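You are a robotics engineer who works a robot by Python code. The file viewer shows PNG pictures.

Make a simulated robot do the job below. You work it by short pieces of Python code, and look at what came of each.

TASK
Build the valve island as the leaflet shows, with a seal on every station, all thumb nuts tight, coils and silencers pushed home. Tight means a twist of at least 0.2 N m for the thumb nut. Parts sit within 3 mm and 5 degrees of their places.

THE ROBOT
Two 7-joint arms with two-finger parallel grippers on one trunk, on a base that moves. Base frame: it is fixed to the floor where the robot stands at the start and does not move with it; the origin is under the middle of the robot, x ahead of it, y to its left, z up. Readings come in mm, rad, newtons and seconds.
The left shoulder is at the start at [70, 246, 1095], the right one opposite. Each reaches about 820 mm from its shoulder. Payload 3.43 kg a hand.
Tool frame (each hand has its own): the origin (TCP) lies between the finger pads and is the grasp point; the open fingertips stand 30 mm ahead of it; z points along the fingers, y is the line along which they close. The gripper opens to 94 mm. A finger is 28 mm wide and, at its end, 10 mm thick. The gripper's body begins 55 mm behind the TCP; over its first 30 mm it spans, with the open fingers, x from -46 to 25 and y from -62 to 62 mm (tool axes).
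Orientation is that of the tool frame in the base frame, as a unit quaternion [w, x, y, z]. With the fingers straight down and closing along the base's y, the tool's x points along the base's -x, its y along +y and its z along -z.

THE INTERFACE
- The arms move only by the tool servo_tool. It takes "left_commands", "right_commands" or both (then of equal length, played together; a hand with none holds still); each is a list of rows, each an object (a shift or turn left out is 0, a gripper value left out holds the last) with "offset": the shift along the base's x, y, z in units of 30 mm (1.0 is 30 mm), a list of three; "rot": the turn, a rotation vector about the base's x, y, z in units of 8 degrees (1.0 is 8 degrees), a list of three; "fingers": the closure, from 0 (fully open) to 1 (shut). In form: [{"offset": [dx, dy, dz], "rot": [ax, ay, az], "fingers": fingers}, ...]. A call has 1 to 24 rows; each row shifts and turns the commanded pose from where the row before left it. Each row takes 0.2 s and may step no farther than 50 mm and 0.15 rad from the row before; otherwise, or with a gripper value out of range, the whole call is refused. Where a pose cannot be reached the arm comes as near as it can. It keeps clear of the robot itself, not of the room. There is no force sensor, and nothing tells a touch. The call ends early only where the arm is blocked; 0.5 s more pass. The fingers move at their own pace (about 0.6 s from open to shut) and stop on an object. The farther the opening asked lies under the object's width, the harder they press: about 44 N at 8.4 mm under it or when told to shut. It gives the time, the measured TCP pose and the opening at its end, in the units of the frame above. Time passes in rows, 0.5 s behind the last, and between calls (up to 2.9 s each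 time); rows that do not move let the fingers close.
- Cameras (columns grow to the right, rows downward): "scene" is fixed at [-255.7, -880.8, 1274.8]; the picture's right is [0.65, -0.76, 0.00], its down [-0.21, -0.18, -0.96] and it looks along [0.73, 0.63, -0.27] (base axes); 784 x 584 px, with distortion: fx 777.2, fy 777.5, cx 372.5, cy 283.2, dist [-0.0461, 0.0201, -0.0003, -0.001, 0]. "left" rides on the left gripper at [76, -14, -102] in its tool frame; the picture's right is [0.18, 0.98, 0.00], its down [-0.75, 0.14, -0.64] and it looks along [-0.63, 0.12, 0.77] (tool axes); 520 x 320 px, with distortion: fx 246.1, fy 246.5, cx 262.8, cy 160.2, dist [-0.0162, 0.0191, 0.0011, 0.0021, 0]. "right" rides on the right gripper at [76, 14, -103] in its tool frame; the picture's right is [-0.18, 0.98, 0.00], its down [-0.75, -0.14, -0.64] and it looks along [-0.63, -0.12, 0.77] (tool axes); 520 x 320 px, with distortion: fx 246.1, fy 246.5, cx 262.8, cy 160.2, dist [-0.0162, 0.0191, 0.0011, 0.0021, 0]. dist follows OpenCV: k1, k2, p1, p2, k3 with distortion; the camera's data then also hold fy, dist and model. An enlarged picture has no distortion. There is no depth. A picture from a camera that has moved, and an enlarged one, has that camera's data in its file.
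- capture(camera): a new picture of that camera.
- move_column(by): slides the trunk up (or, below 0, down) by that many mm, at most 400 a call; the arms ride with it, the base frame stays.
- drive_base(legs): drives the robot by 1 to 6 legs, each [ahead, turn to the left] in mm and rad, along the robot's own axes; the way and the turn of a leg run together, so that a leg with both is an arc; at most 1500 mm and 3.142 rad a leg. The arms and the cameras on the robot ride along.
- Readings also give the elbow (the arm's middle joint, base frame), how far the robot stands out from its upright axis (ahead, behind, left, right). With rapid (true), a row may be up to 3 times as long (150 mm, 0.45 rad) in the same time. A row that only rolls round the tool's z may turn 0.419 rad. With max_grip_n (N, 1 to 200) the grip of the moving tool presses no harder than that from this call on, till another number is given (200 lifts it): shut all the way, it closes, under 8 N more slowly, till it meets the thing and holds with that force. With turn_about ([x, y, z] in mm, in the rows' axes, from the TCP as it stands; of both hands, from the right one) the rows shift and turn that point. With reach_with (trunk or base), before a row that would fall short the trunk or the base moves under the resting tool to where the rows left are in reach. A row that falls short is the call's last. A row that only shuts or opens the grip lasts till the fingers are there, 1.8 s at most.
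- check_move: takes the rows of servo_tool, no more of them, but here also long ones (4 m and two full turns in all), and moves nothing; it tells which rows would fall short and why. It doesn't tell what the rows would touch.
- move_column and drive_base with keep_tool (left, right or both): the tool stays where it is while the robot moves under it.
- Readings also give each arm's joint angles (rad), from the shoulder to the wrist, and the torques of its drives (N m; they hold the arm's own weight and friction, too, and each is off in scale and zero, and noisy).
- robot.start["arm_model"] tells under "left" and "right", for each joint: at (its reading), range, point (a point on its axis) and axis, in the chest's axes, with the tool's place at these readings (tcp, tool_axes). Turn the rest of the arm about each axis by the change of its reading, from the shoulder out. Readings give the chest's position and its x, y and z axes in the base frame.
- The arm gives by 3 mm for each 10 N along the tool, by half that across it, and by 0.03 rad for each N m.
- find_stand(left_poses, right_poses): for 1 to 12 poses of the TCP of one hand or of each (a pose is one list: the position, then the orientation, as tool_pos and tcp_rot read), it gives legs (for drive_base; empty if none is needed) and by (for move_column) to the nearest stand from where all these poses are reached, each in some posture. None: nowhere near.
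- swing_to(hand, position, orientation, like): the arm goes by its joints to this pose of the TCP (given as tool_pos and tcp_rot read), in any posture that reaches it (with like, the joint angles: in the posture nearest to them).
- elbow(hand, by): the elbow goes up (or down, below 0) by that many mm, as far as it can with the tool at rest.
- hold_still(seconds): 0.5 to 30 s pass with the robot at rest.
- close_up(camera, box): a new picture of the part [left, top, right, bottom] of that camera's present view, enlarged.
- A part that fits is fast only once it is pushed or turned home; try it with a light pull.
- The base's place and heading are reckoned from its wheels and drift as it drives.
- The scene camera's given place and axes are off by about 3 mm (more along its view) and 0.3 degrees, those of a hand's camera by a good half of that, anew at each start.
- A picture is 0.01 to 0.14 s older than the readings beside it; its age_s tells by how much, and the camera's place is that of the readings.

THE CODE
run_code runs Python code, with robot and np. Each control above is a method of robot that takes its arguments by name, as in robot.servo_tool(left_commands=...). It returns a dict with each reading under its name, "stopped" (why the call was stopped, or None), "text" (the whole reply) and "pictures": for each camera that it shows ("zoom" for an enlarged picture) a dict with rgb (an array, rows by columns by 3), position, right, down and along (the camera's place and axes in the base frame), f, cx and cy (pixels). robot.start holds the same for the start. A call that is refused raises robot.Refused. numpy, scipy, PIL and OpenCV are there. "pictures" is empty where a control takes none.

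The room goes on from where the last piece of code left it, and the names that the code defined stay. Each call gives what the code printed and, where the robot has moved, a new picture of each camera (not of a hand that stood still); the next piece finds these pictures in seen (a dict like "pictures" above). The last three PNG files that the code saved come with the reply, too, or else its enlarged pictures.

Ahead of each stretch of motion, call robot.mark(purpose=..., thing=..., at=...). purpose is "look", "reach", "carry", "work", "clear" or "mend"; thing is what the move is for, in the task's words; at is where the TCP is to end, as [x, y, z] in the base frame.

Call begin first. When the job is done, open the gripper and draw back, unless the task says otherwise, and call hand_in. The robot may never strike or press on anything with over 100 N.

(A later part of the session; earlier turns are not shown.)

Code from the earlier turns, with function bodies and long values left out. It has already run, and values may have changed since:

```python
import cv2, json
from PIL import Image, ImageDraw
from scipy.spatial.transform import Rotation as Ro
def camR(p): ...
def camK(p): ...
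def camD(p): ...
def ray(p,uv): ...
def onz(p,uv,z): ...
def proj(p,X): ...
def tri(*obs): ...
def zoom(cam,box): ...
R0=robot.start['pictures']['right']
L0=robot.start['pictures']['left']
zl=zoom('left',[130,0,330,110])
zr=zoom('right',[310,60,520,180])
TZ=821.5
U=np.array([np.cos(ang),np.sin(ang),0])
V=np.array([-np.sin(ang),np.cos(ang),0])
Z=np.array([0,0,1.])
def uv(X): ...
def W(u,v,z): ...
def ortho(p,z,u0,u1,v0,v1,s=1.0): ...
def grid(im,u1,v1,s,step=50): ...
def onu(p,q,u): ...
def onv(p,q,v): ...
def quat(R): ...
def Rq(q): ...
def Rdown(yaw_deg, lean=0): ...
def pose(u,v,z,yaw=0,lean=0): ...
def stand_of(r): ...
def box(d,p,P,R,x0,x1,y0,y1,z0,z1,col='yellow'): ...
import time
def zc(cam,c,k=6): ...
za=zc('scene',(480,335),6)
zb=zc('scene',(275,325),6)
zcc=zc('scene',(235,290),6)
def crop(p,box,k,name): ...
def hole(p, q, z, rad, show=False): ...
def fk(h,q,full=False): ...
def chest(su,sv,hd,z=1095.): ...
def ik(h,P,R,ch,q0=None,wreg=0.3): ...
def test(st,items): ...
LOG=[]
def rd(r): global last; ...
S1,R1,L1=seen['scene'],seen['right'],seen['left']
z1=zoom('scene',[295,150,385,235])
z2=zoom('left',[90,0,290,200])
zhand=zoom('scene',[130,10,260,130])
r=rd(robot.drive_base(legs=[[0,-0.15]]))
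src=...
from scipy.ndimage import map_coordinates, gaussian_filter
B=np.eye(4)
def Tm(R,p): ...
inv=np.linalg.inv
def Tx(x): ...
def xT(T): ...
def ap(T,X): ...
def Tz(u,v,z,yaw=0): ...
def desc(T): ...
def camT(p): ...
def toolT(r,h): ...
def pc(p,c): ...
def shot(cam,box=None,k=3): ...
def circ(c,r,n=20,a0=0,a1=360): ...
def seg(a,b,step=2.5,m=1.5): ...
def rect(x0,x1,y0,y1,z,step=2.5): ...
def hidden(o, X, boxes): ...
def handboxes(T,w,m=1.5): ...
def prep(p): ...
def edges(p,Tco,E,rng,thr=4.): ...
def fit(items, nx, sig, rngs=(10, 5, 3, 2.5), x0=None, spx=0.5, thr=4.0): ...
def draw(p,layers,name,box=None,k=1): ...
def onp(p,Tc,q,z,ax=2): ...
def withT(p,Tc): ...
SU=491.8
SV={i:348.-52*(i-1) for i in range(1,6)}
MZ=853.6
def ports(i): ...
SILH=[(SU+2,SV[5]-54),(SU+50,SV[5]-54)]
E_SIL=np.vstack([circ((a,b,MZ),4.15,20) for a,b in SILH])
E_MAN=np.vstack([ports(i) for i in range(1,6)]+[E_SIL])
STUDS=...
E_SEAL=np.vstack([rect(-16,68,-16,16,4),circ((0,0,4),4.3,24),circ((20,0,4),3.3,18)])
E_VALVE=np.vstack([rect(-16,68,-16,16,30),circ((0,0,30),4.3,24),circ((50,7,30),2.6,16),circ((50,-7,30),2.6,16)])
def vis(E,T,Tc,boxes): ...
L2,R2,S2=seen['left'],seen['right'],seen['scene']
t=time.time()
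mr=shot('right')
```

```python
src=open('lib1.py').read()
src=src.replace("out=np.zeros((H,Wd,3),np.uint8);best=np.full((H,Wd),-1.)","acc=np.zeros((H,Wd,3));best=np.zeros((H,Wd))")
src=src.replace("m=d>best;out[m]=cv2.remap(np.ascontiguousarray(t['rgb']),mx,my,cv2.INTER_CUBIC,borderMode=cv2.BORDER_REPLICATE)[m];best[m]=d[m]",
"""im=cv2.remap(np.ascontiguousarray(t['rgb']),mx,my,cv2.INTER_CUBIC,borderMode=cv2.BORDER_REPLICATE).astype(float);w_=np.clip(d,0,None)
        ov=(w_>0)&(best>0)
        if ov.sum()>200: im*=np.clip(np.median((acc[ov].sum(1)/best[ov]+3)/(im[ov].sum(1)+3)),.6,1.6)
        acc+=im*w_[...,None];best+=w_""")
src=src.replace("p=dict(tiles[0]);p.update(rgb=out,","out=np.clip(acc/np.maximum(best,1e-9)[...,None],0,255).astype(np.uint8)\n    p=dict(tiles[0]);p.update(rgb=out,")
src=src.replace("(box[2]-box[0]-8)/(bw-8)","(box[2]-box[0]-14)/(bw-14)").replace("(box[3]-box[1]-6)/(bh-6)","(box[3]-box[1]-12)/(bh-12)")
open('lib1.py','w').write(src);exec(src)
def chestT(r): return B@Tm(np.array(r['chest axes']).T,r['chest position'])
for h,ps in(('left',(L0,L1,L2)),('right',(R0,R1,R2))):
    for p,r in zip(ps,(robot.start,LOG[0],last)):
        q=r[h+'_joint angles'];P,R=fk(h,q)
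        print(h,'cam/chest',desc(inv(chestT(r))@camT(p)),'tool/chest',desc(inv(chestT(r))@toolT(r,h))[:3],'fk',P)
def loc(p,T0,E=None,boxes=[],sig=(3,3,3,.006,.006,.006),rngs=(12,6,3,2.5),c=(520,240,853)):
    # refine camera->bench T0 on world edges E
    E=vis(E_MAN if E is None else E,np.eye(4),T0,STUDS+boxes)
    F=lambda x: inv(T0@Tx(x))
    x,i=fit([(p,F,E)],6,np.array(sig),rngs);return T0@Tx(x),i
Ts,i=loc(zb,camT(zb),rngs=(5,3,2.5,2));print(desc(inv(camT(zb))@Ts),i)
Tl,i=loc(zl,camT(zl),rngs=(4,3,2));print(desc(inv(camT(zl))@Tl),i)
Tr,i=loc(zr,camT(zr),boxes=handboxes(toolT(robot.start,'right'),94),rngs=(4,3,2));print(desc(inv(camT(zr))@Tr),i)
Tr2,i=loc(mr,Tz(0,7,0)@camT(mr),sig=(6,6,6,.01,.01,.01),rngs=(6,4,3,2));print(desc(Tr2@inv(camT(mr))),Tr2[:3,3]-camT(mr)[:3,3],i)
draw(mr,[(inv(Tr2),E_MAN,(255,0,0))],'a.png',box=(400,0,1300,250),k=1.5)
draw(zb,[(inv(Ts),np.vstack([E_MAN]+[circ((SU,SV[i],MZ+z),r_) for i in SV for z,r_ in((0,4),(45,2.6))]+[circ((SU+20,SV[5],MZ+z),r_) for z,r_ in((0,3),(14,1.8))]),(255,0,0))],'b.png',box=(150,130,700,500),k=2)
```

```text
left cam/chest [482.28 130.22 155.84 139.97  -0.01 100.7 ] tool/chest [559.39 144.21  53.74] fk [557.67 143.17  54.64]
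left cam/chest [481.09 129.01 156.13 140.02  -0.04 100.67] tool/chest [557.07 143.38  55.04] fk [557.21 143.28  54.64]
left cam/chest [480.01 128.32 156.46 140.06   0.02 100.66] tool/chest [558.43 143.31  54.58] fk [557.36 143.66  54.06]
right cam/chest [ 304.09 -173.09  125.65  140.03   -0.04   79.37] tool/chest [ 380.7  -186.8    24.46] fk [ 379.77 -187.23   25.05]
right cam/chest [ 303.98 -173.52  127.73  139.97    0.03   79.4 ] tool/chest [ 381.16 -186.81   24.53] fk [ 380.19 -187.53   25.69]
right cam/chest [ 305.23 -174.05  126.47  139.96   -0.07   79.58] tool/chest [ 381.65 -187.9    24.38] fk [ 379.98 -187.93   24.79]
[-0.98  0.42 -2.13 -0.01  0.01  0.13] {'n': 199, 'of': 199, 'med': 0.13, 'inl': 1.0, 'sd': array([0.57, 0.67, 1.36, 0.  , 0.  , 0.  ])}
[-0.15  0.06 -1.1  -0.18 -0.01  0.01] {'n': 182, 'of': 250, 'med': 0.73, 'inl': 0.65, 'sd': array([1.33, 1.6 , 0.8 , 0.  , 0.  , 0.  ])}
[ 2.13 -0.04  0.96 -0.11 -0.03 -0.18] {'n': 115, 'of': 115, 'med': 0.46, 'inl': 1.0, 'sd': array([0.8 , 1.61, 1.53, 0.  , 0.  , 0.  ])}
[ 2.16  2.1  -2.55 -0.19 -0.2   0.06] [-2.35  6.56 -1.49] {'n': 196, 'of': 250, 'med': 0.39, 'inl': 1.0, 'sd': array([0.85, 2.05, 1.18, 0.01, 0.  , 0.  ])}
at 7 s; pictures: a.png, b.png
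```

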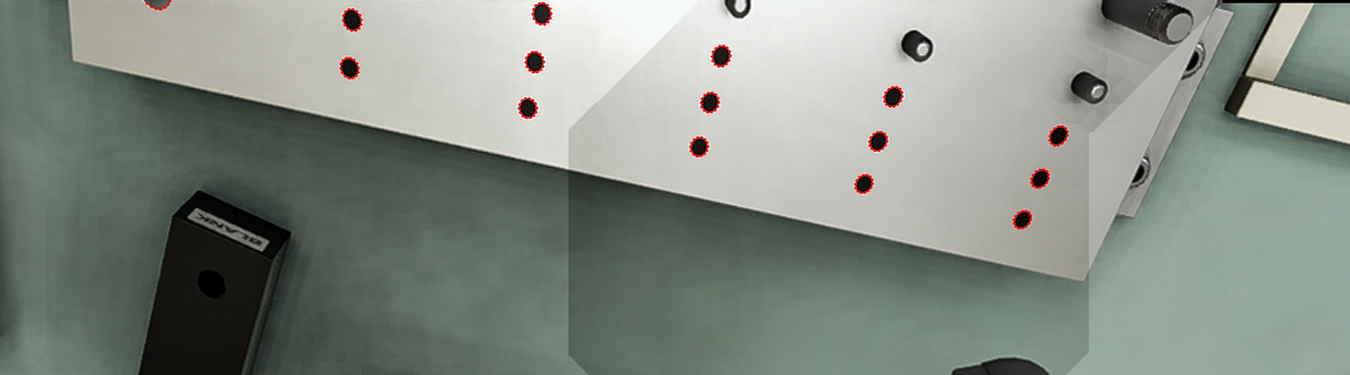

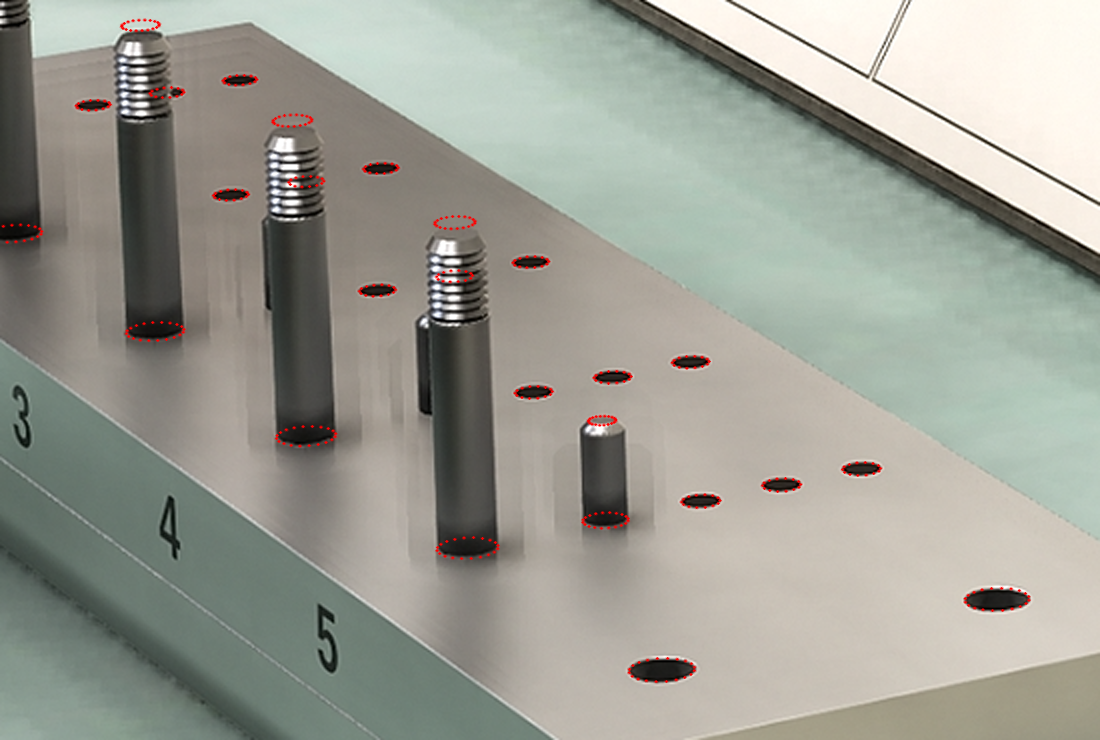

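```python
src2=r'''
from scipy.interpolate import PchipInterpolator, CubicSpline
R00=np.diag([-1.,1,-1])
def P2T(p):
    p=np.r_[p,np.zeros(6-len(p))]
    return Tm(Ro.from_rotvec([0,0,np.radians(p[3])]).as_matrix()@R00@Ro.from_euler('YX',[-p[4],p[5]],degrees=True).as_matrix(),p[:3])
def T2P(T,yaw0=0):
    e=Ro.from_matrix(R00@T[:3,:3]).as_euler('ZYX',degrees=True);y=-e[0];y+=360*np.round((yaw0-y)/360)
    return np.r_[T[:3,3],y,-e[1],e[2]]
def closure(w): return float(np.clip(1-w/94.,0,1))
def curve(h,wps,smooth=True):
    P=np.array([cur[h]]+[np.r_[w,np.zeros(6-len(w))] for w in wps],float)
    d=np.diff(P,axis=0);L=np.maximum(np.linalg.norm(d[:,:3],axis=1),np.linalg.norm(d[:,3:],axis=1)*5)+1e-3
    s=np.r_[0,np.cumsum(L)];ss=np.linspace(0,s[-1],1500)
    Q=PchipInterpolator(s,P,axis=0)(ss) if (smooth and len(P)>2) else np.stack([np.interp(ss,s,P[:,k]) for k in range(6)],1)
    return Q
def plan(h,wps,step=42,rstep=8.0,n=None,smooth=True,e0=2,e1=3):
    Q=curve(h,wps,smooth);d=np.diff(Q,axis=0)
    c=np.r_[0,np.cumsum(np.maximum(np.linalg.norm(d[:,:3],axis=1)/step,np.linalg.norm(d[:,3:],axis=1)/rstep)+1e-9)]
    def prof(n):
        i=np.arange(n);return np.minimum(1,np.minimum((i+1)/(e0+.0),(n-i)/(e1+.0)))
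    if n is None:
        n=1
        while prof(n).sum()<c[-1]: n+=1
    v=prof(n);t=np.cumsum(v)/v.sum()*c[-1]
    return np.stack([np.interp(t,c,Q[:,k]) for k in range(6)],1)
def torows(h,P,grip=None):
    A=(inv(B)@inv(DD))[:3,:3];rows=[];T0=P2T(cur[h])
    for i,p in enumerate(P):
        T=P2T(p);o=A@(T[:3,3]-T0[:3,3])/30;r=A@Ro.from_matrix(T[:3,:3]@T0[:3,:3].T).as_rotvec()/np.radians(8)
        row={'offset':[float(x) for x in o],'rot':[float(x) for x in r]}
        if grip is not None and i in grip: row['fingers']=closure(grip[i])
        rows.append(row);T0=T
    return rows
def told(h,r=None): return T2P(DD@toolT(r or last,h),cur[h][3])
def report(hs,r):
    for h in hs: print(h,'t',r['time'],'cmd',cur[h],'| read-cmd',told(h,r)-cur[h],'w',r[h+'_grip_width'],'q',r[h+'_joint angles'],'elb',ap(DD@B,r[h+'_elbow']).round())
    if r['stopped']: print('STOPPED',r['stopped'],r['text'][:400])
def play(P,grip={},quiet=False,**kw):
    # P: {hand: poses}; grip: {hand:{row:width}}
    n=max(len(p) for p in P.values());P={h:np.vstack([p]+[p[-1:]]*(n-len(p))) for h,p in P.items()}
    rows={h:torows(h,P[h],grip.get(h)) for h in P}
    for a in range(0,n,24):
        r=rd(robot.servo_tool(**{h+'_commands':rows[h][a:a+24] for h in P},**kw))
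        for h in P: cur[h]=P[h][min(n,a+24)-1].copy()
        if r['stopped']: break
    if not quiet or r['stopped']: report(P,r)
    return r
def chk(h,P):
    rows=torows(h,P[:24] if len(P)<=24 else P[np.linspace(0,len(P)-1,24).round().astype(int)]);print(h,len(P),robot.check_move(**{h+'_commands':rows})['text'][:500])
def sim(h,P,every=3):
    q=np.array(last[h+'_joint angles']);C=DD@chestT(last);Bi=inv(B);C=Bi@C
    for i,p in enumerate(P):
        T=Bi@P2T(p);q,e,el,wr=ik(h,T[:3,3],T[:3,:3],(C[:3,3],C[:3,:3]),q)
        if i%every==0 or i==len(P)-1: print(i,p.round(),q,round(e,1),'elb',el.round())
def mark(purpose,thing,p): robot.mark(purpose=purpose,thing=thing,at=[float(x) for x in ap(inv(B)@inv(DD),np.array(p[:3],float))])
def hold(h,n=1): return np.array([cur[h]]*n)
'''
open('lib2.py','w').write(src2);exec(src2)
src=open('lib1.py').read().replace("gaussian_filter(np.sqrt(p['rgb'].astype(np.float32)+4)*16,(0.8,0.8,0))","gaussian_filter((p['rgb'].astype(np.float32)+4)**0.8*3,(0.8,0.8,0))").replace("MZ+46","MZ+44")
open('lib1.py','w').write(src);exec(src)
DSC=Ts@inv(camT(zb))       # scene camera correction
DD=Tz(-1,6.3,0)
cur={h:T2P(DD@toolT(last,h)) for h in('left','right')}
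for h in cur: cur[h][4:]=0
print(cur)
def sceneT(p): return DSC@camT(p)
def fitflat(views,E,x0,z,sig=(4,4,.05),rngs=(8,4,2.5,2)):
    F=lambda x: Tz(x0[0]+x[0],x0[1]+x[1],z,x0[2]+np.degrees(x[2]))
    x,i=fit([(p,(lambda x,Tc=Tc: inv(Tc)@F(x)),vis(E,F([0,0,0]),Tc,bx)) for p,Tc,bx in views],3,np.array(sig),rngs)
    return np.array([x0[0]+x[0],x0[1]+x[1],x0[2]+np.degrees(x[2])]),i
TZ=821.6
PART={}
for n,p,E,x0 in [('A',za,E_SEAL,(869,102,177.4)),('B',za,E_SEAL,(892.5,221,-82)),('C',zcc,E_SEAL,(602,518,135)),('red1',za,E_VALVE,(746.5,-14.5,97)),('red2',za,E_VALVE,(733,-101,-2)),('blueR',za,E_VALVE,(822.5,-14.5,31)),('blueL',zcc,E_VALVE,(637.5,615.5,173))]:
    PART[n],i=fitflat([(p,sceneT(p),STUDS)],E,x0,TZ);print(n,PART[n],i)
draw(za,[(inv(sceneT(za))@Tz(*PART[n][:2],TZ,PART[n][2]),E_SEAL if len(n)==1 else E_VALVE,(0,255,0)) for n in PART],'a.png',k=1.5)
def gp(x,d,z,yaw): # grasp pose d mm behind the stud hole
    return np.r_[ap(Tz(x[0],x[1],0,x[2]),[d,0,0])[:2],z,yaw,0,0]
g=gp(PART['C'],20,TZ+30+30,PART['C'][2]-180);print(g)
PL=plan('left',[g]);sim('left',PL);chk('left',PL)
PR=plan('right',[(720,95,1122,22),(850,85,1120,25)]);sim('right',PR);chk('right',PR)
```

```text
{'left': array([ 595.51,  583.85, 1149.2 ,   21.79,    0.  ,    0.  ]), 'right': array([ 553.88,  210.73, 1119.2 ,   21.79,    0.  ,    0.  ])}
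A [866.98  99.62 177.1 ] {'n': 129, 'of': 132, 'med': 0.14, 'inl': 0.97, 'sd': array([0.05, 0.06, 0.  ])}
B [890.49 218.77 -82.36] {'n': 132, 'of': 132, 'med': 0.1, 'inl': 0.98, 'sd': array([0.05, 0.06, 0.  ])}
C [602.04 518.27 134.79] {'n': 107, 'of': 107, 'med': 0.09, 'inl': 0.99, 'sd': array([0.06, 0.07, 0.  ])}
red1 [744.86 -16.23  96.54] {'n': 145, 'of': 146, 'med': 0.17, 'inl': 0.99, 'sd': array([0.04, 0.04, 0.  ])}
red2 [ 731.01 -102.82   -2.29] {'n': 146, 'of': 146, 'med': 0.16, 'inl': 1.0, 'sd': array([0.03, 0.04, 0.  ])}
blueR [820.55 -16.56  30.78] {'n': 145, 'of': 146, 'med': 0.35, 'inl': 1.0, 'sd': array([0.05, 0.04, 0.  ])}
blueL [637.81 616.13 172.94] {'n': 146, 'of': 146, 'med': 0.14, 'inl': 0.99, 'sd': array([0.05, 0.1 , 0.  ])}
[587.95 532.47 881.6  -45.21   0.     0.  ]
0 [ 595.  581. 1133.   18.    0.    0.] [ 2.54  0.18  0.6   1.21  0.12 -1.82  0.97] 0.0 elb [ 260.  599. 1319.]
3 [ 592.  563. 1039.   -6.    0.    0.] [ 2.5   0.18  0.56  1.43 -0.06 -1.48  0.5 ] 0.0 elb [ 269.  604. 1310.]
6 [590. 545. 945. -29.   0.   0.] [ 2.38  0.14  0.53  1.54 -0.2  -1.2   0.06] 0.0 elb [ 296.  602. 1287.]
9 [588. 532. 882. -45.   0.   0.] [ 2.28  0.08  0.5   1.56 -0.29 -1.04 -0.22] 0.0 elb [ 320.  596. 1263.]
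left 10 every row is in reach
0 [ 567.  196. 1120.   22.    0.    0.] [ 2.9   0.78  0.72  2.01 -0.15 -1.85  1.4 ] 0.0 elb [ 424. -108. 1303.]
3 [ 656.  118. 1122.   22.    0.    0.] [ 2.89  0.88  0.55  1.8  -0.23 -1.97  1.17] 0.0 elb [ 432. -130. 1279.]
6 [ 771.   89. 1122.   23.    0.    0.] [ 2.61  0.72  0.54  1.3  -0.2  -1.96  0.82] 0.0 elb [ 479.  -75. 1279.]
9 [ 850.   85. 1120.   25.    0.    0.] [ 2.28  0.51  0.57  0.72 -0.04 -2.1   0.6 ] 0.0 elb [ 531.    1. 1246.]
right 10 every row is in reach
at 7 s; pictures: scene, a.png
```

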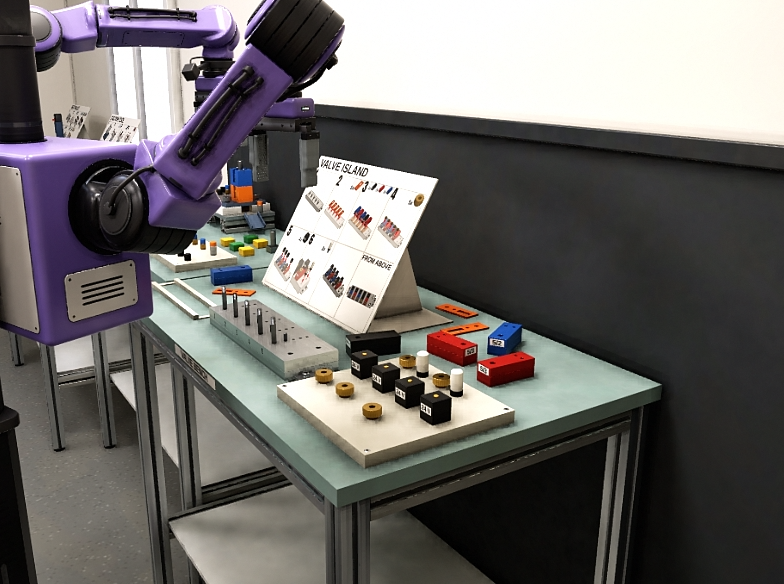

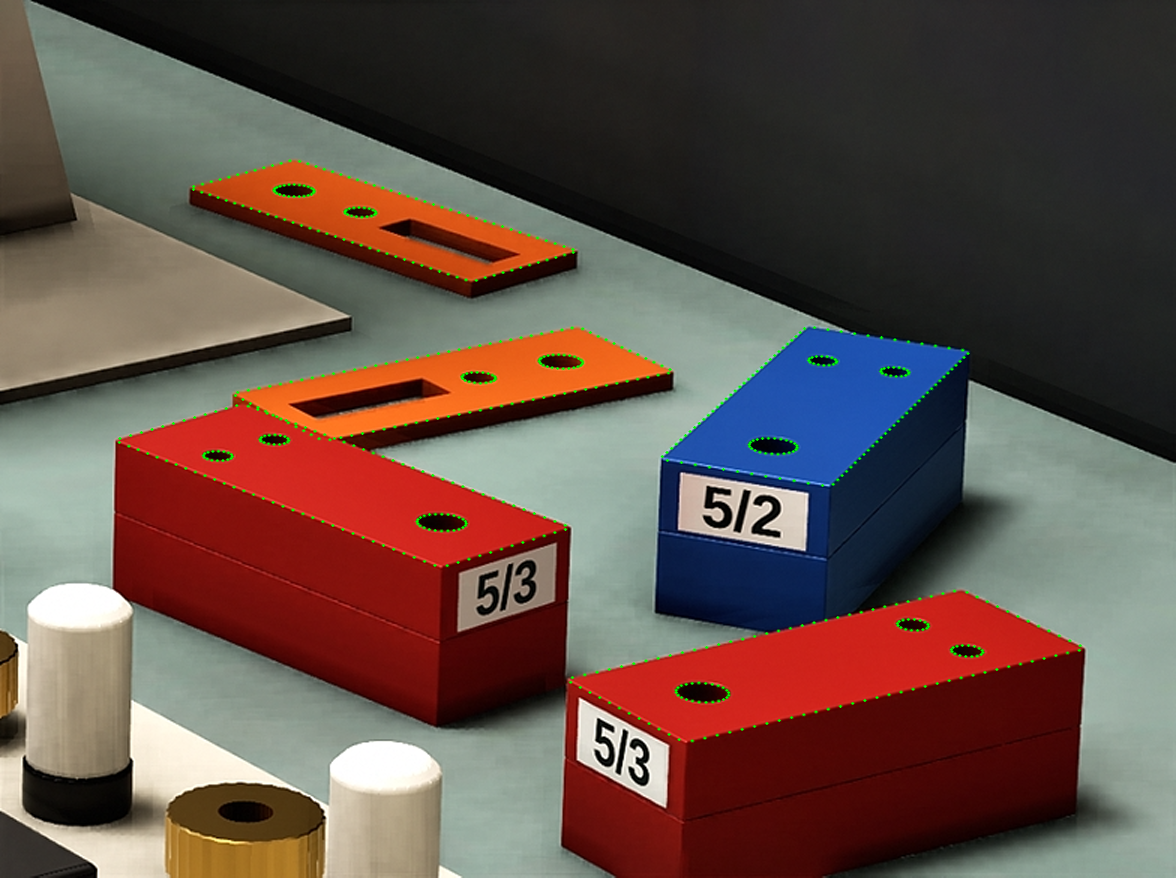

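```python
zw2=zc('scene',(720,150),6); zw3=zc('scene',(660,385),6)
a=zw2['rgb'].astype(float)
for col in (400,):
    prof=a[:,col-3:col+3].mean((1,2)); 
    for y in range(180,420,3): print(y,round(prof[y]),end='; ')
```

```text
180 243; 183 243; 186 243; 189 243; 192 244; 195 244; 198 245; 201 245; 204 244; 207 245; 210 236; 213 229; 216 210; 219 211; 222 212; 225 220; 228 138; 231 139; 234 114; 237 107; 240 102; 243 67; 246 45; 249 46; 252 45; 255 46; 258 46; 261 47; 264 47; 267 47; 270 47; 273 48; 276 47; 279 48; 282 47; 285 48; 288 48; 291 48; 294 49; 297 49; 300 49; 303 50; 306 50; 309 50; 312 50; 315 50; 318 50; 321 50; 324 51; 327 51; 330 50; 333 50; 336 50; 339 50; 342 51; 345 51; 348 52; 351 51; 354 51; 357 41; 360 25; 363 13; 366 32; 369 1; 372 3; 375 3; 378 5; 381 11; 384 16; 387 22; 390 28; 393 29; 396 31; 399 32; 402 33; 405 35; 408 34; 411 35; 414 36; 417 38;
at 7 s; pictures: 092_zoom.png, 093_zoom.png
```

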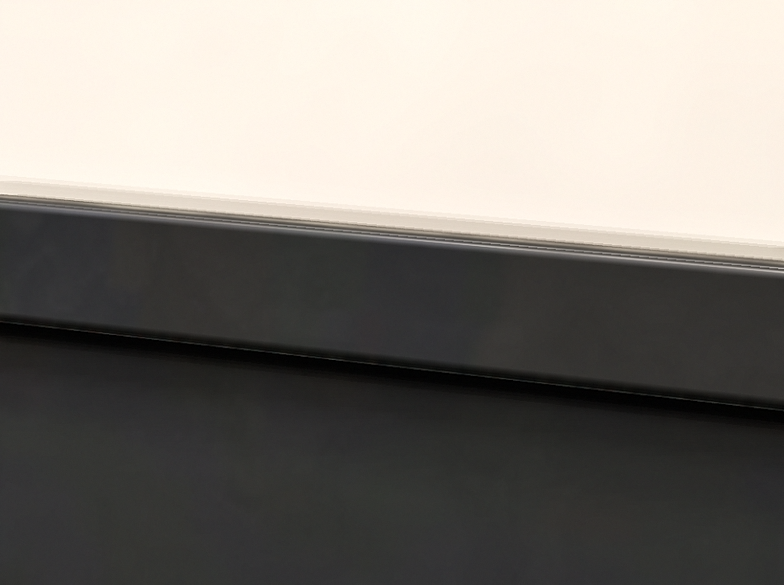

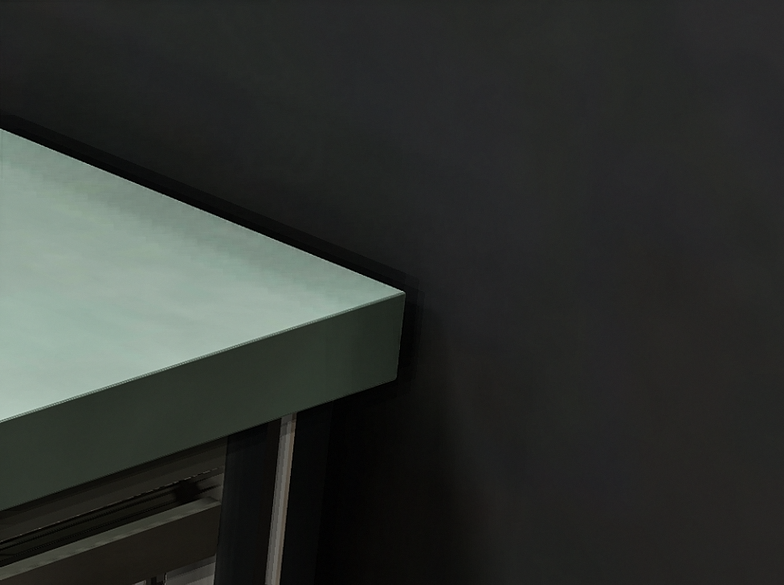

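```python
PR=plan('right',[(720,95,1122,22),(840,88,1120,22)],n=10)
mark('reach','seal',g)
r=play({'left':PL,'right':PR},grip={'left':{0:50},'right':{0:50}})
```

```text
left t 10.0 cmd [587.95 532.47 881.6  -45.21   0.     0.  ] | read-cmd [-1.25 -1.01  0.5  -0.07 -0.35  0.08] w 50.0 q [2.122, 0.298, 0.773, 1.567, -0.611, -1.236, 0.051] elb [ 314.  650. 1226.]
right t 10.0 cmd [ 840.   88. 1120.   22.    0.    0.] | read-cmd [-2.07  0.28  0.   -0.21 -0.23 -0.01] w 49.6 q [2.236, 0.646, 0.909, 0.833, -0.265, -2.203, 0.84] elb [ 533.  -30. 1230.]
at 10 s; pictures: scene, right, left
```

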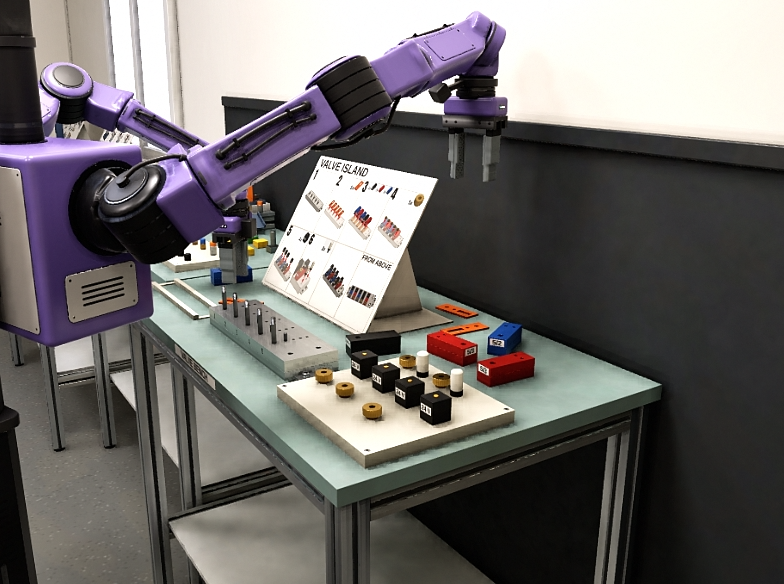

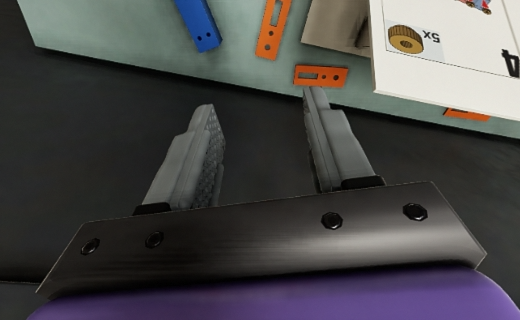

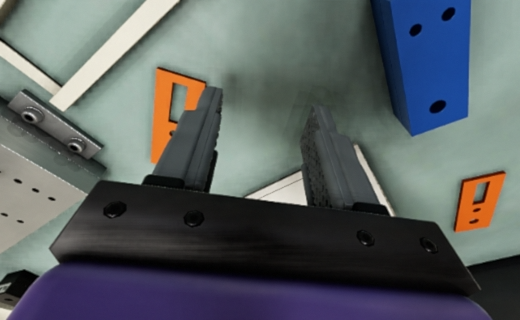

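```python
L3,R3,S3=seen['left'],seen['right'],seen['scene']
print(desc(DD@camT(L3)), L3['age_s'])
ml=shot('left');mr=shot('right')
print(desc(DD@camT(ml)), ml['age_s'])
def PT(n): return Tz(*PART[n][:2],TZ,PART[n][2])
T=inv(DD@camT(ml));draw(ml,[(T@PT('C'),E_SEAL,(0,255,0)),(T@PT('blueL'),E_VALVE,(0,255,0)),(T,E_MAN,(255,0,0))],'a.png')
T=inv(DD@camT(mr));draw(mr,[(T@PT('A'),E_SEAL,(0,255,0)),(T@PT('B'),E_SEAL,(0,255,0)),(T@PT('blueR'),E_VALVE,(0,255,0))],'b.png')
```

```text
[523.13 574.6  984.6  140.22  -0.06  55.39] 0.028
[523.13 574.6  984.6  140.22  -0.06  55.39] 0.028
at 10 s; pictures: a.png, b.png
```

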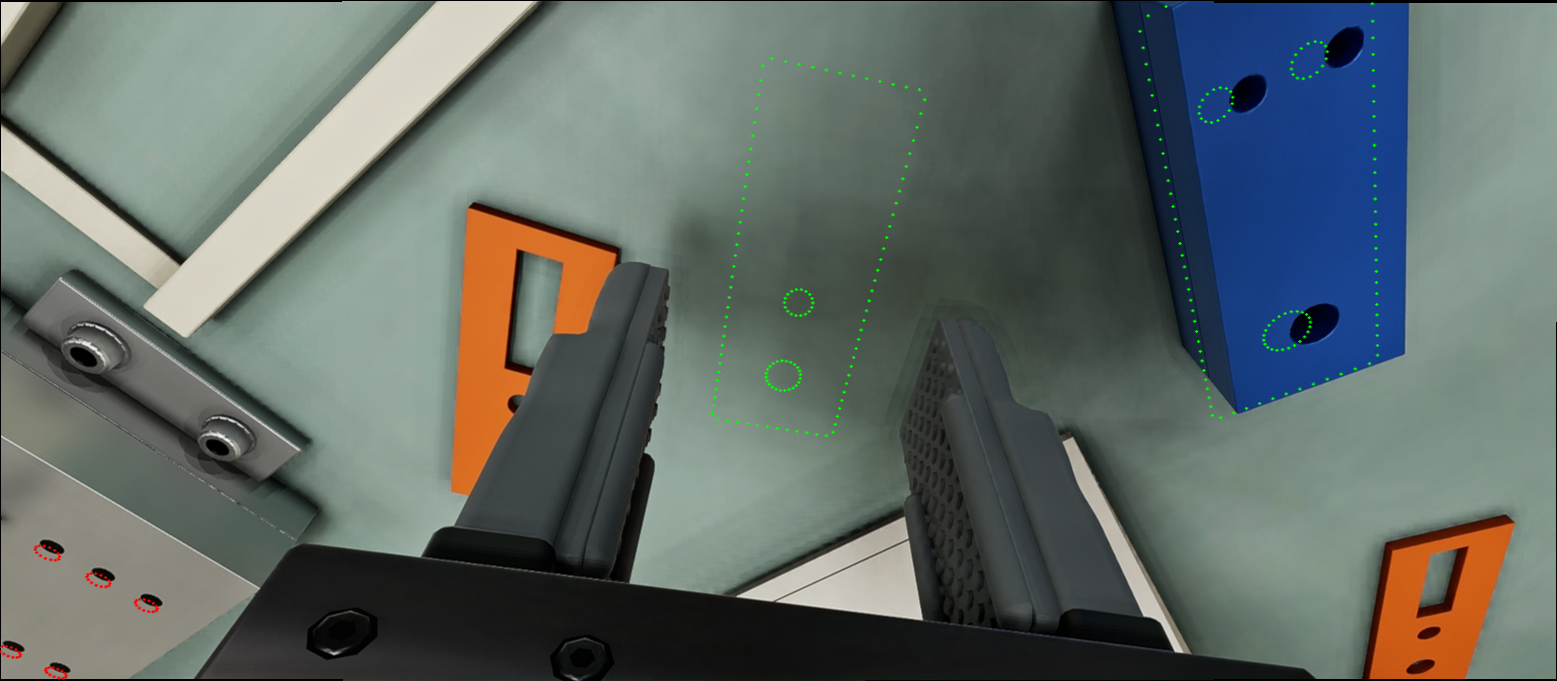

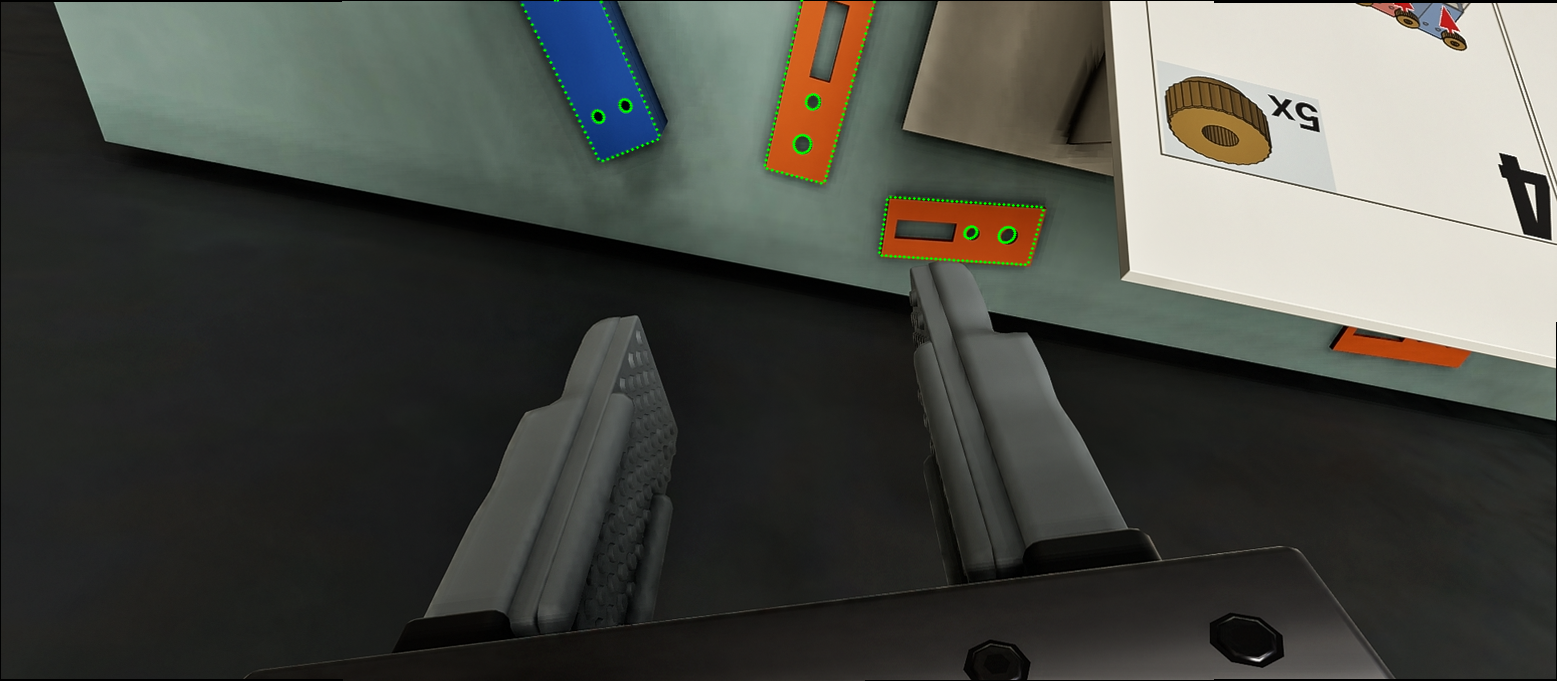

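```python
zn=zc('scene',(235,285),6)
draw(zn,[(inv(sceneT(zn))@PT('C'),E_SEAL,(0,255,0)),(inv(sceneT(zn))@PT('blueL'),E_VALVE,(0,255,0))],'a.png',k=1.3)
Tc=DD@camT(ml)
print('C now',[onp(ml,Tc,q,TZ+4) for q in [(468,208),(620,254),(452,491),(519,403)]])
print('D',[onp(ml,Tc,q,TZ+4) for q in [(1420,667),(1429,632)]])
print('blueL',[onp(ml,Tc,q,TZ+30) for q in [(1314,323),(1247,93),(1344,47)]])
Tc=DD@camT(mr)
print('E',[onp(mr,Tc,q,TZ+4) for q in [(1335,350),(1464,366),(1470,349),(1353,335),(1400,341)]])
print('foot',onp(mr,Tc,(904,129),TZ+3),'wedge',onp(mr,Tc,(1067,144),TZ+3),'bench',onp(mr,Tc,(105,141),TZ),onp(mr,Tc,(1500,408),TZ))
print(onp(R3,DD@camT(R3),(20,281),1180),onp(R3,DD@camT(R3),(500,303),1180))
Image.fromarray(np.clip(R3['rgb'].astype(float)*4,0,255).astype(np.uint8)).resize((1040,640)).save('b.png')
```

```text
C now [array([529.96, 486.74, 825.6 ]), array([555.87, 506.42, 825.6 ]), array([579.98, 420.01, 825.6 ]), array([570.33, 457.99, 825.6 ])]
D [array([827.45, 634.88, 825.6 ]), array([807.34, 639.66, 825.6 ])]
blueL [array([639.12, 620.99, 851.6 ]), array([588.43, 620.02, 851.6 ]), array([590.26, 634.13, 851.6 ])]
E [array([918.39, 442.02, 825.6 ]), array([912.58, 527.69, 825.6 ]), array([901.6, 522.1, 825.6]), array([907.25, 445.87, 825.6 ]), array([905.22, 476.42, 825.6 ])]
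foot [850.39 148.34 824.6 ] wedge [840.86 231.42 824.6 ] bench [ 936.74 -247.64  821.6 ] [936.66 579.62 821.6 ]
[ 873.68    0.72 1180.  ] [ 855.44  193.22 1180.  ]
at 10 s; pictures: a.png, b.png
```

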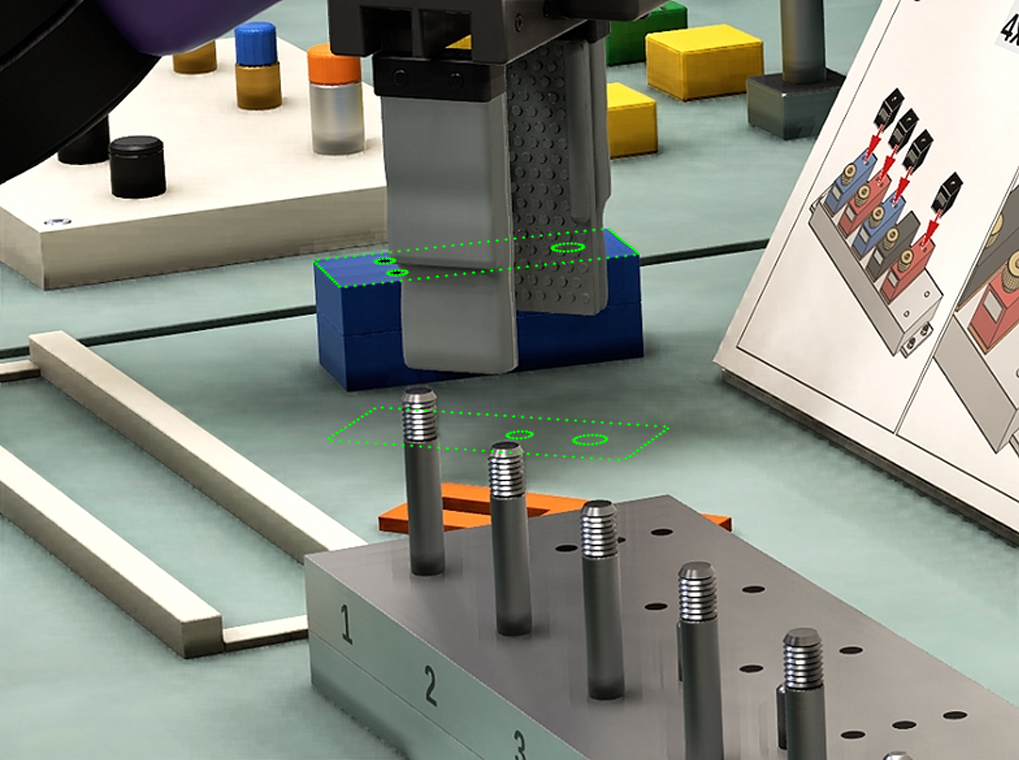

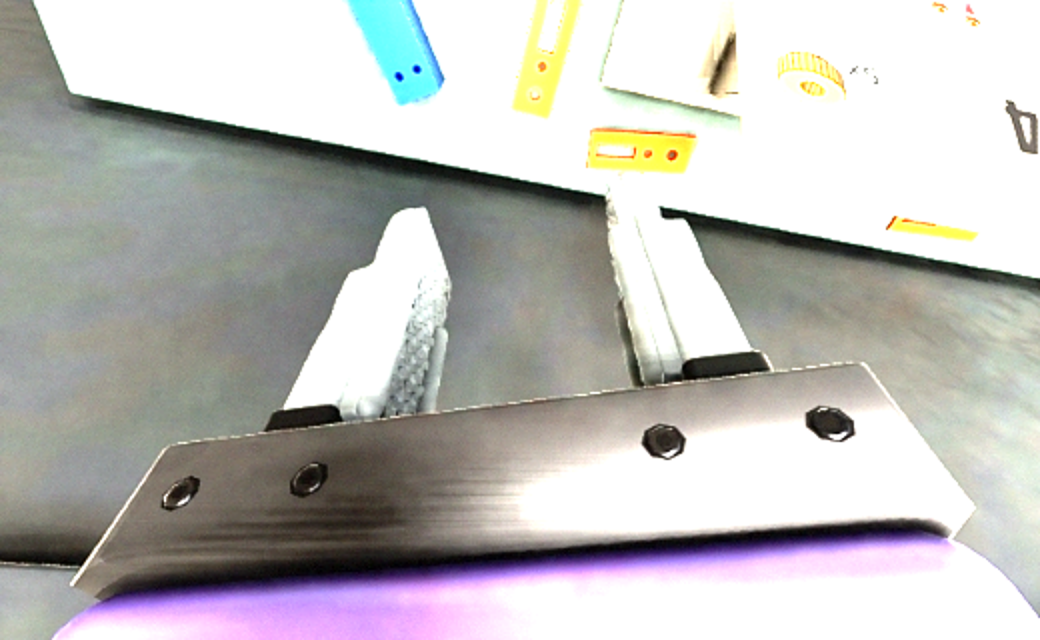

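```python
zrl=zoom('right',[0,230,130,320])
Image.fromarray(np.clip(zrl['rgb'].astype(float)*2,0,255).astype(np.uint8)).resize((1040,640)).save('b.png')
a=zrl['rgb'].astype(float).mean(2)
for col in (60,): print([ (y,round(a[y,col-3:col+3].mean())) for y in range(150,260,2)])
for u in (920,930,940,950,960,970):
    print(u,'scene lower',onp(zw2,sceneT(zw2),(400,365),u,0),'top front',onp(zw2,sceneT(zw2),(400,242),u,0)[2],'top back',onp(zw2,sceneT(zw2),(400,227),u,0)[2],'right',onp(R3,DD@camT(R3),(20,281),u,0))
# left camera pose from manifold + blue valve, seal C from both
Tl0=DD@camT(ml)
hb=handboxes(P2T(cur['left']),50,3)
EW=np.vstack([E_MAN,np.c_[ap(PT('blueL'),E_VALVE[:,:3]),E_VALVE[:,3:]@PT('blueL')[:3,:3].T]])
Tl,i=loc(ml,Tz(1,-4,0)@Tl0,EW,hb,sig=(4,4,4,.01,.01,.01),rngs=(20,10,5,3,2.5));print(Tl[:3,3]-Tl0[:3,3],desc(Tl@inv(Tl0))[3:],i)
x0=onp(ml,Tl,(519,403),TZ+4);print(x0)
PART['C'],i=fitflat([(ml,Tl,hb)],E_SEAL,(x0[0]+12,x0[1]-16,127),TZ,rngs=(20,10,5,3));print(PART['C'],i)
x0=onp(ml,Tl,(1420,667),TZ+4)
PART['D'],i=fitflat([(ml,Tl,hb)],E_SEAL,(x0[0],x0[1],167),TZ,rngs=(10,5,3));print(PART['D'],i)
T=inv(Tl);draw(ml,[(T@PT('C'),E_SEAL,(0,255,0)),(T@PT('D'),E_SEAL,(0,255,0)),(T@PT('blueL'),E_VALVE,(0,255,0)),(T,E_MAN,(255,0,0))],'a.png')
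draw(zn,[(inv(sceneT(zn))@PT('C'),E_SEAL,(0,255,0))]+[(inv(sceneT(zn))@P2T(cur['left']),np.vstack([rect(-14,14,25,35,30),rect(-14,14,-35,-25,30)]),(255,255,0))],'c.png',box=(250,180,600,450),k=3)
```

```text
[(150, 14), (152, 13), (154, 12), (156, 11), (158, 10), (160, 9), (162, 8), (164, 6), (166, 5), (168, 3), (170, 3), (172, 3), (174, 2), (176, 2), (178, 2), (180, 1), (182, 31), (184, 14), (186, 12), (188, 15), (190, 25), (192, 32), (194, 35), (196, 36), (198, 36), (200, 36), (202, 36), (204, 36), (206, 36), (208, 35), (210, 36), (212, 36), (214, 35), (216, 35), (218, 35), (220, 35), (222, 36), (224, 35), (226, 35), (228, 34), (230, 34), (232, 34), (234, 34), (236, 34), (238, 34), (240, 34), (242, 33), (244, 34), (246, 34), (248, 34), (250, 34), (252, 34), (254, 34), (256, 34), (258, 35)]
920 scene lower [ 920.   -310.63 1155.03] top front 1181.331541958054 top back 1184.5237729928538 right [ 920.    -29.01 1162.21]
930 scene lower [ 930.   -303.88 1153.7 ] top front 1180.2912442372744 top back 1183.5189376088097 right [ 930.    -35.42 1158.37]
940 scene lower [ 940.   -297.13 1152.36] top front 1179.2509465164949 top back 1182.5141022247656 right [ 940.    -41.84 1154.53]
950 scene lower [ 950.   -290.38 1151.03] top front 1178.210648795715 top back 1181.5092668407215 right [ 950.    -48.26 1150.69]
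960 scene lower [ 960.   -283.63 1149.7 ] top front 1177.1703510749355 top back 1180.5044314566774 right [ 960.    -54.68 1146.85]
970 scene lower [ 970.   -276.88 1148.37] top front 1176.1300533541557 top back 1179.4995960726333 right [ 970.    -61.09 1143.  ]
[-0.62 -4.65 -1.  ] [-0.06 -0.08  0.2 ] {'n': 194, 'of': 386, 'med': 0.53, 'inl': 0.77, 'sd': array([0.08, 0.17, 0.03, 0.  , 0.  , 0.  ])}
[570.1  453.93 825.6 ]
[583.16 437.67 126.9 ] {'n': 52, 'of': 55, 'med': 0.05, 'inl': 0.9, 'sd': array([0.03, 0.03, 0.  ])}
[825.21 630.85 167.09] {'n': 112, 'of': 118, 'med': 0.15, 'inl': 1.0, 'sd': array([0.05, 0.03, 0.  ])}
at 10 s; pictures: b.png, a.png, c.png
```

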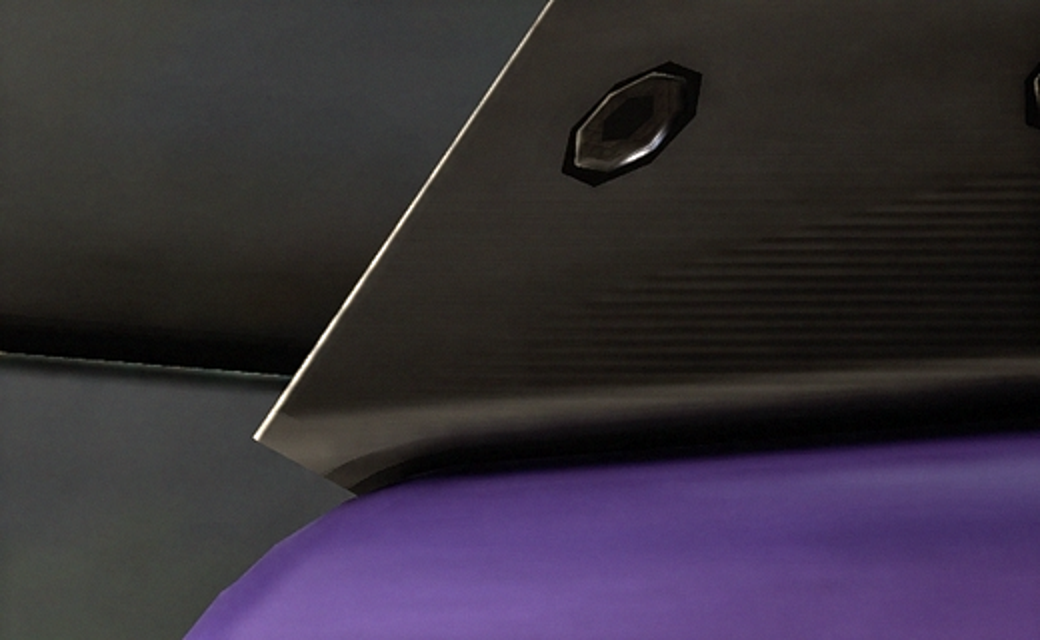

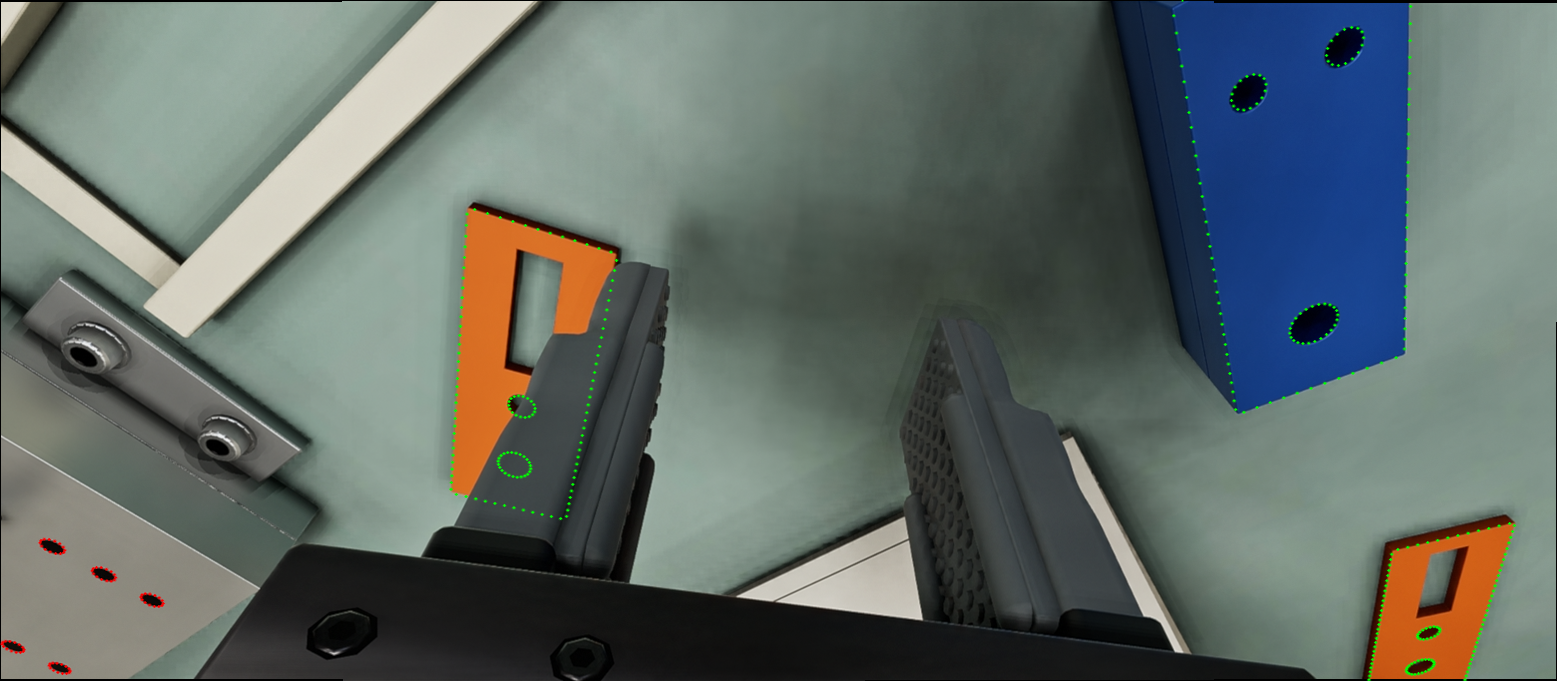

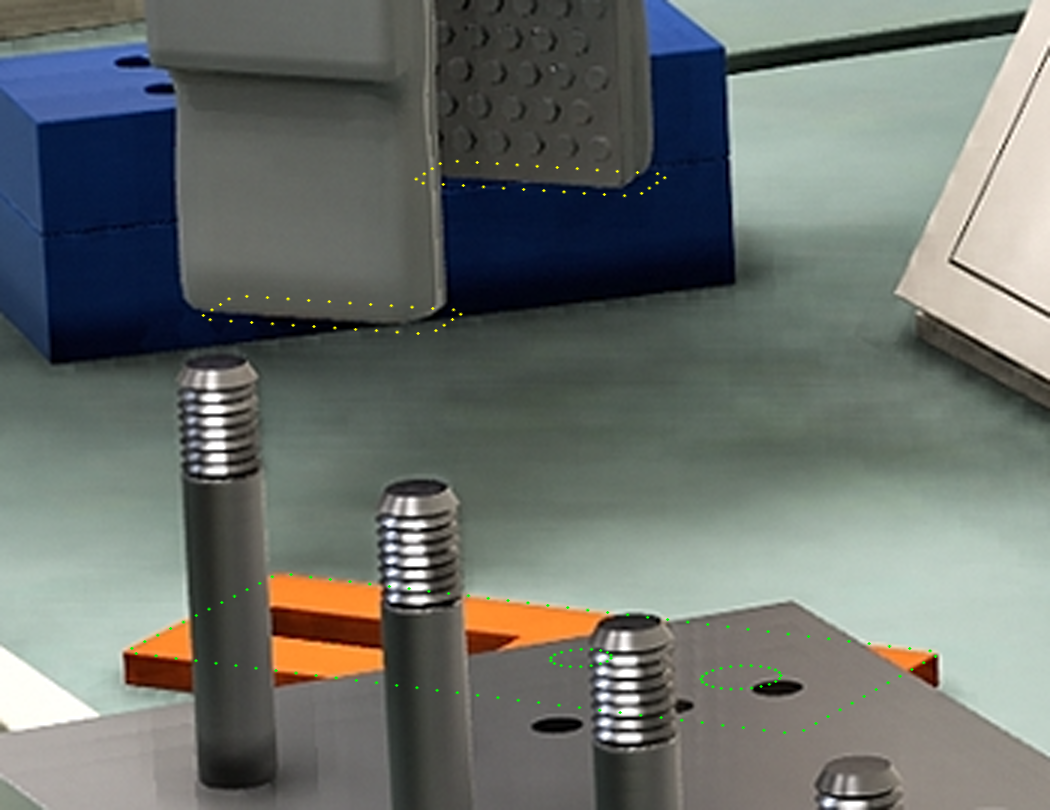

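```python
XN={}
for h,sg in(('left',1),('right',-1)):
    Rm=Ro.from_euler('xyz',[-40,0,90-sg*10.67],degrees=True).as_matrix();XN[h]=Tm(Rm,[76.5,-14*sg,-102.2]);print(Rm.T)
Tt=Tl@inv(XN['left']);print(T2P(Tt),cur['left'],told('left'))
def fingers(w):
    h=w/2;return np.vstack([rect(-14,14,h,h+10,30,2),rect(-14,14,-h-10,-h,30,2)]+[seg((x,y,-20),(x,y,30),2) for x in(-14,14) for y in(-h,h)])
draw(zn,[(inv(sceneT(zn))@Tt,fingers(50),(255,255,0))],'c.png',box=(280,150,500,320),k=5)
zfl=zoom('left',[185,70,345,170])
draw(zfl,[(inv(XN['left']),fingers(50),(255,255,0))],'a.png',k=2.5)
zfr=zoom('right',[175,70,335,170])
draw(zfr,[(inv(XN['right']),fingers(49.7),(255,255,0))],'b.png',k=2.5)
```

```text
[[ 0.19  0.98  0.  ]
 [-0.75  0.14 -0.64]
 [-0.63  0.12  0.77]]
[[-0.19  0.98  0.  ]
 [-0.75 -0.14 -0.64]
 [-0.63 -0.12  0.77]]
[586.33 525.88 881.23 -45.07  -0.13  -0.03] [587.95 532.47 881.6  -45.21   0.     0.  ] [586.7  531.46 882.1  -45.28  -0.35   0.08]
at 10 s; pictures: c.png, a.png, b.png
```

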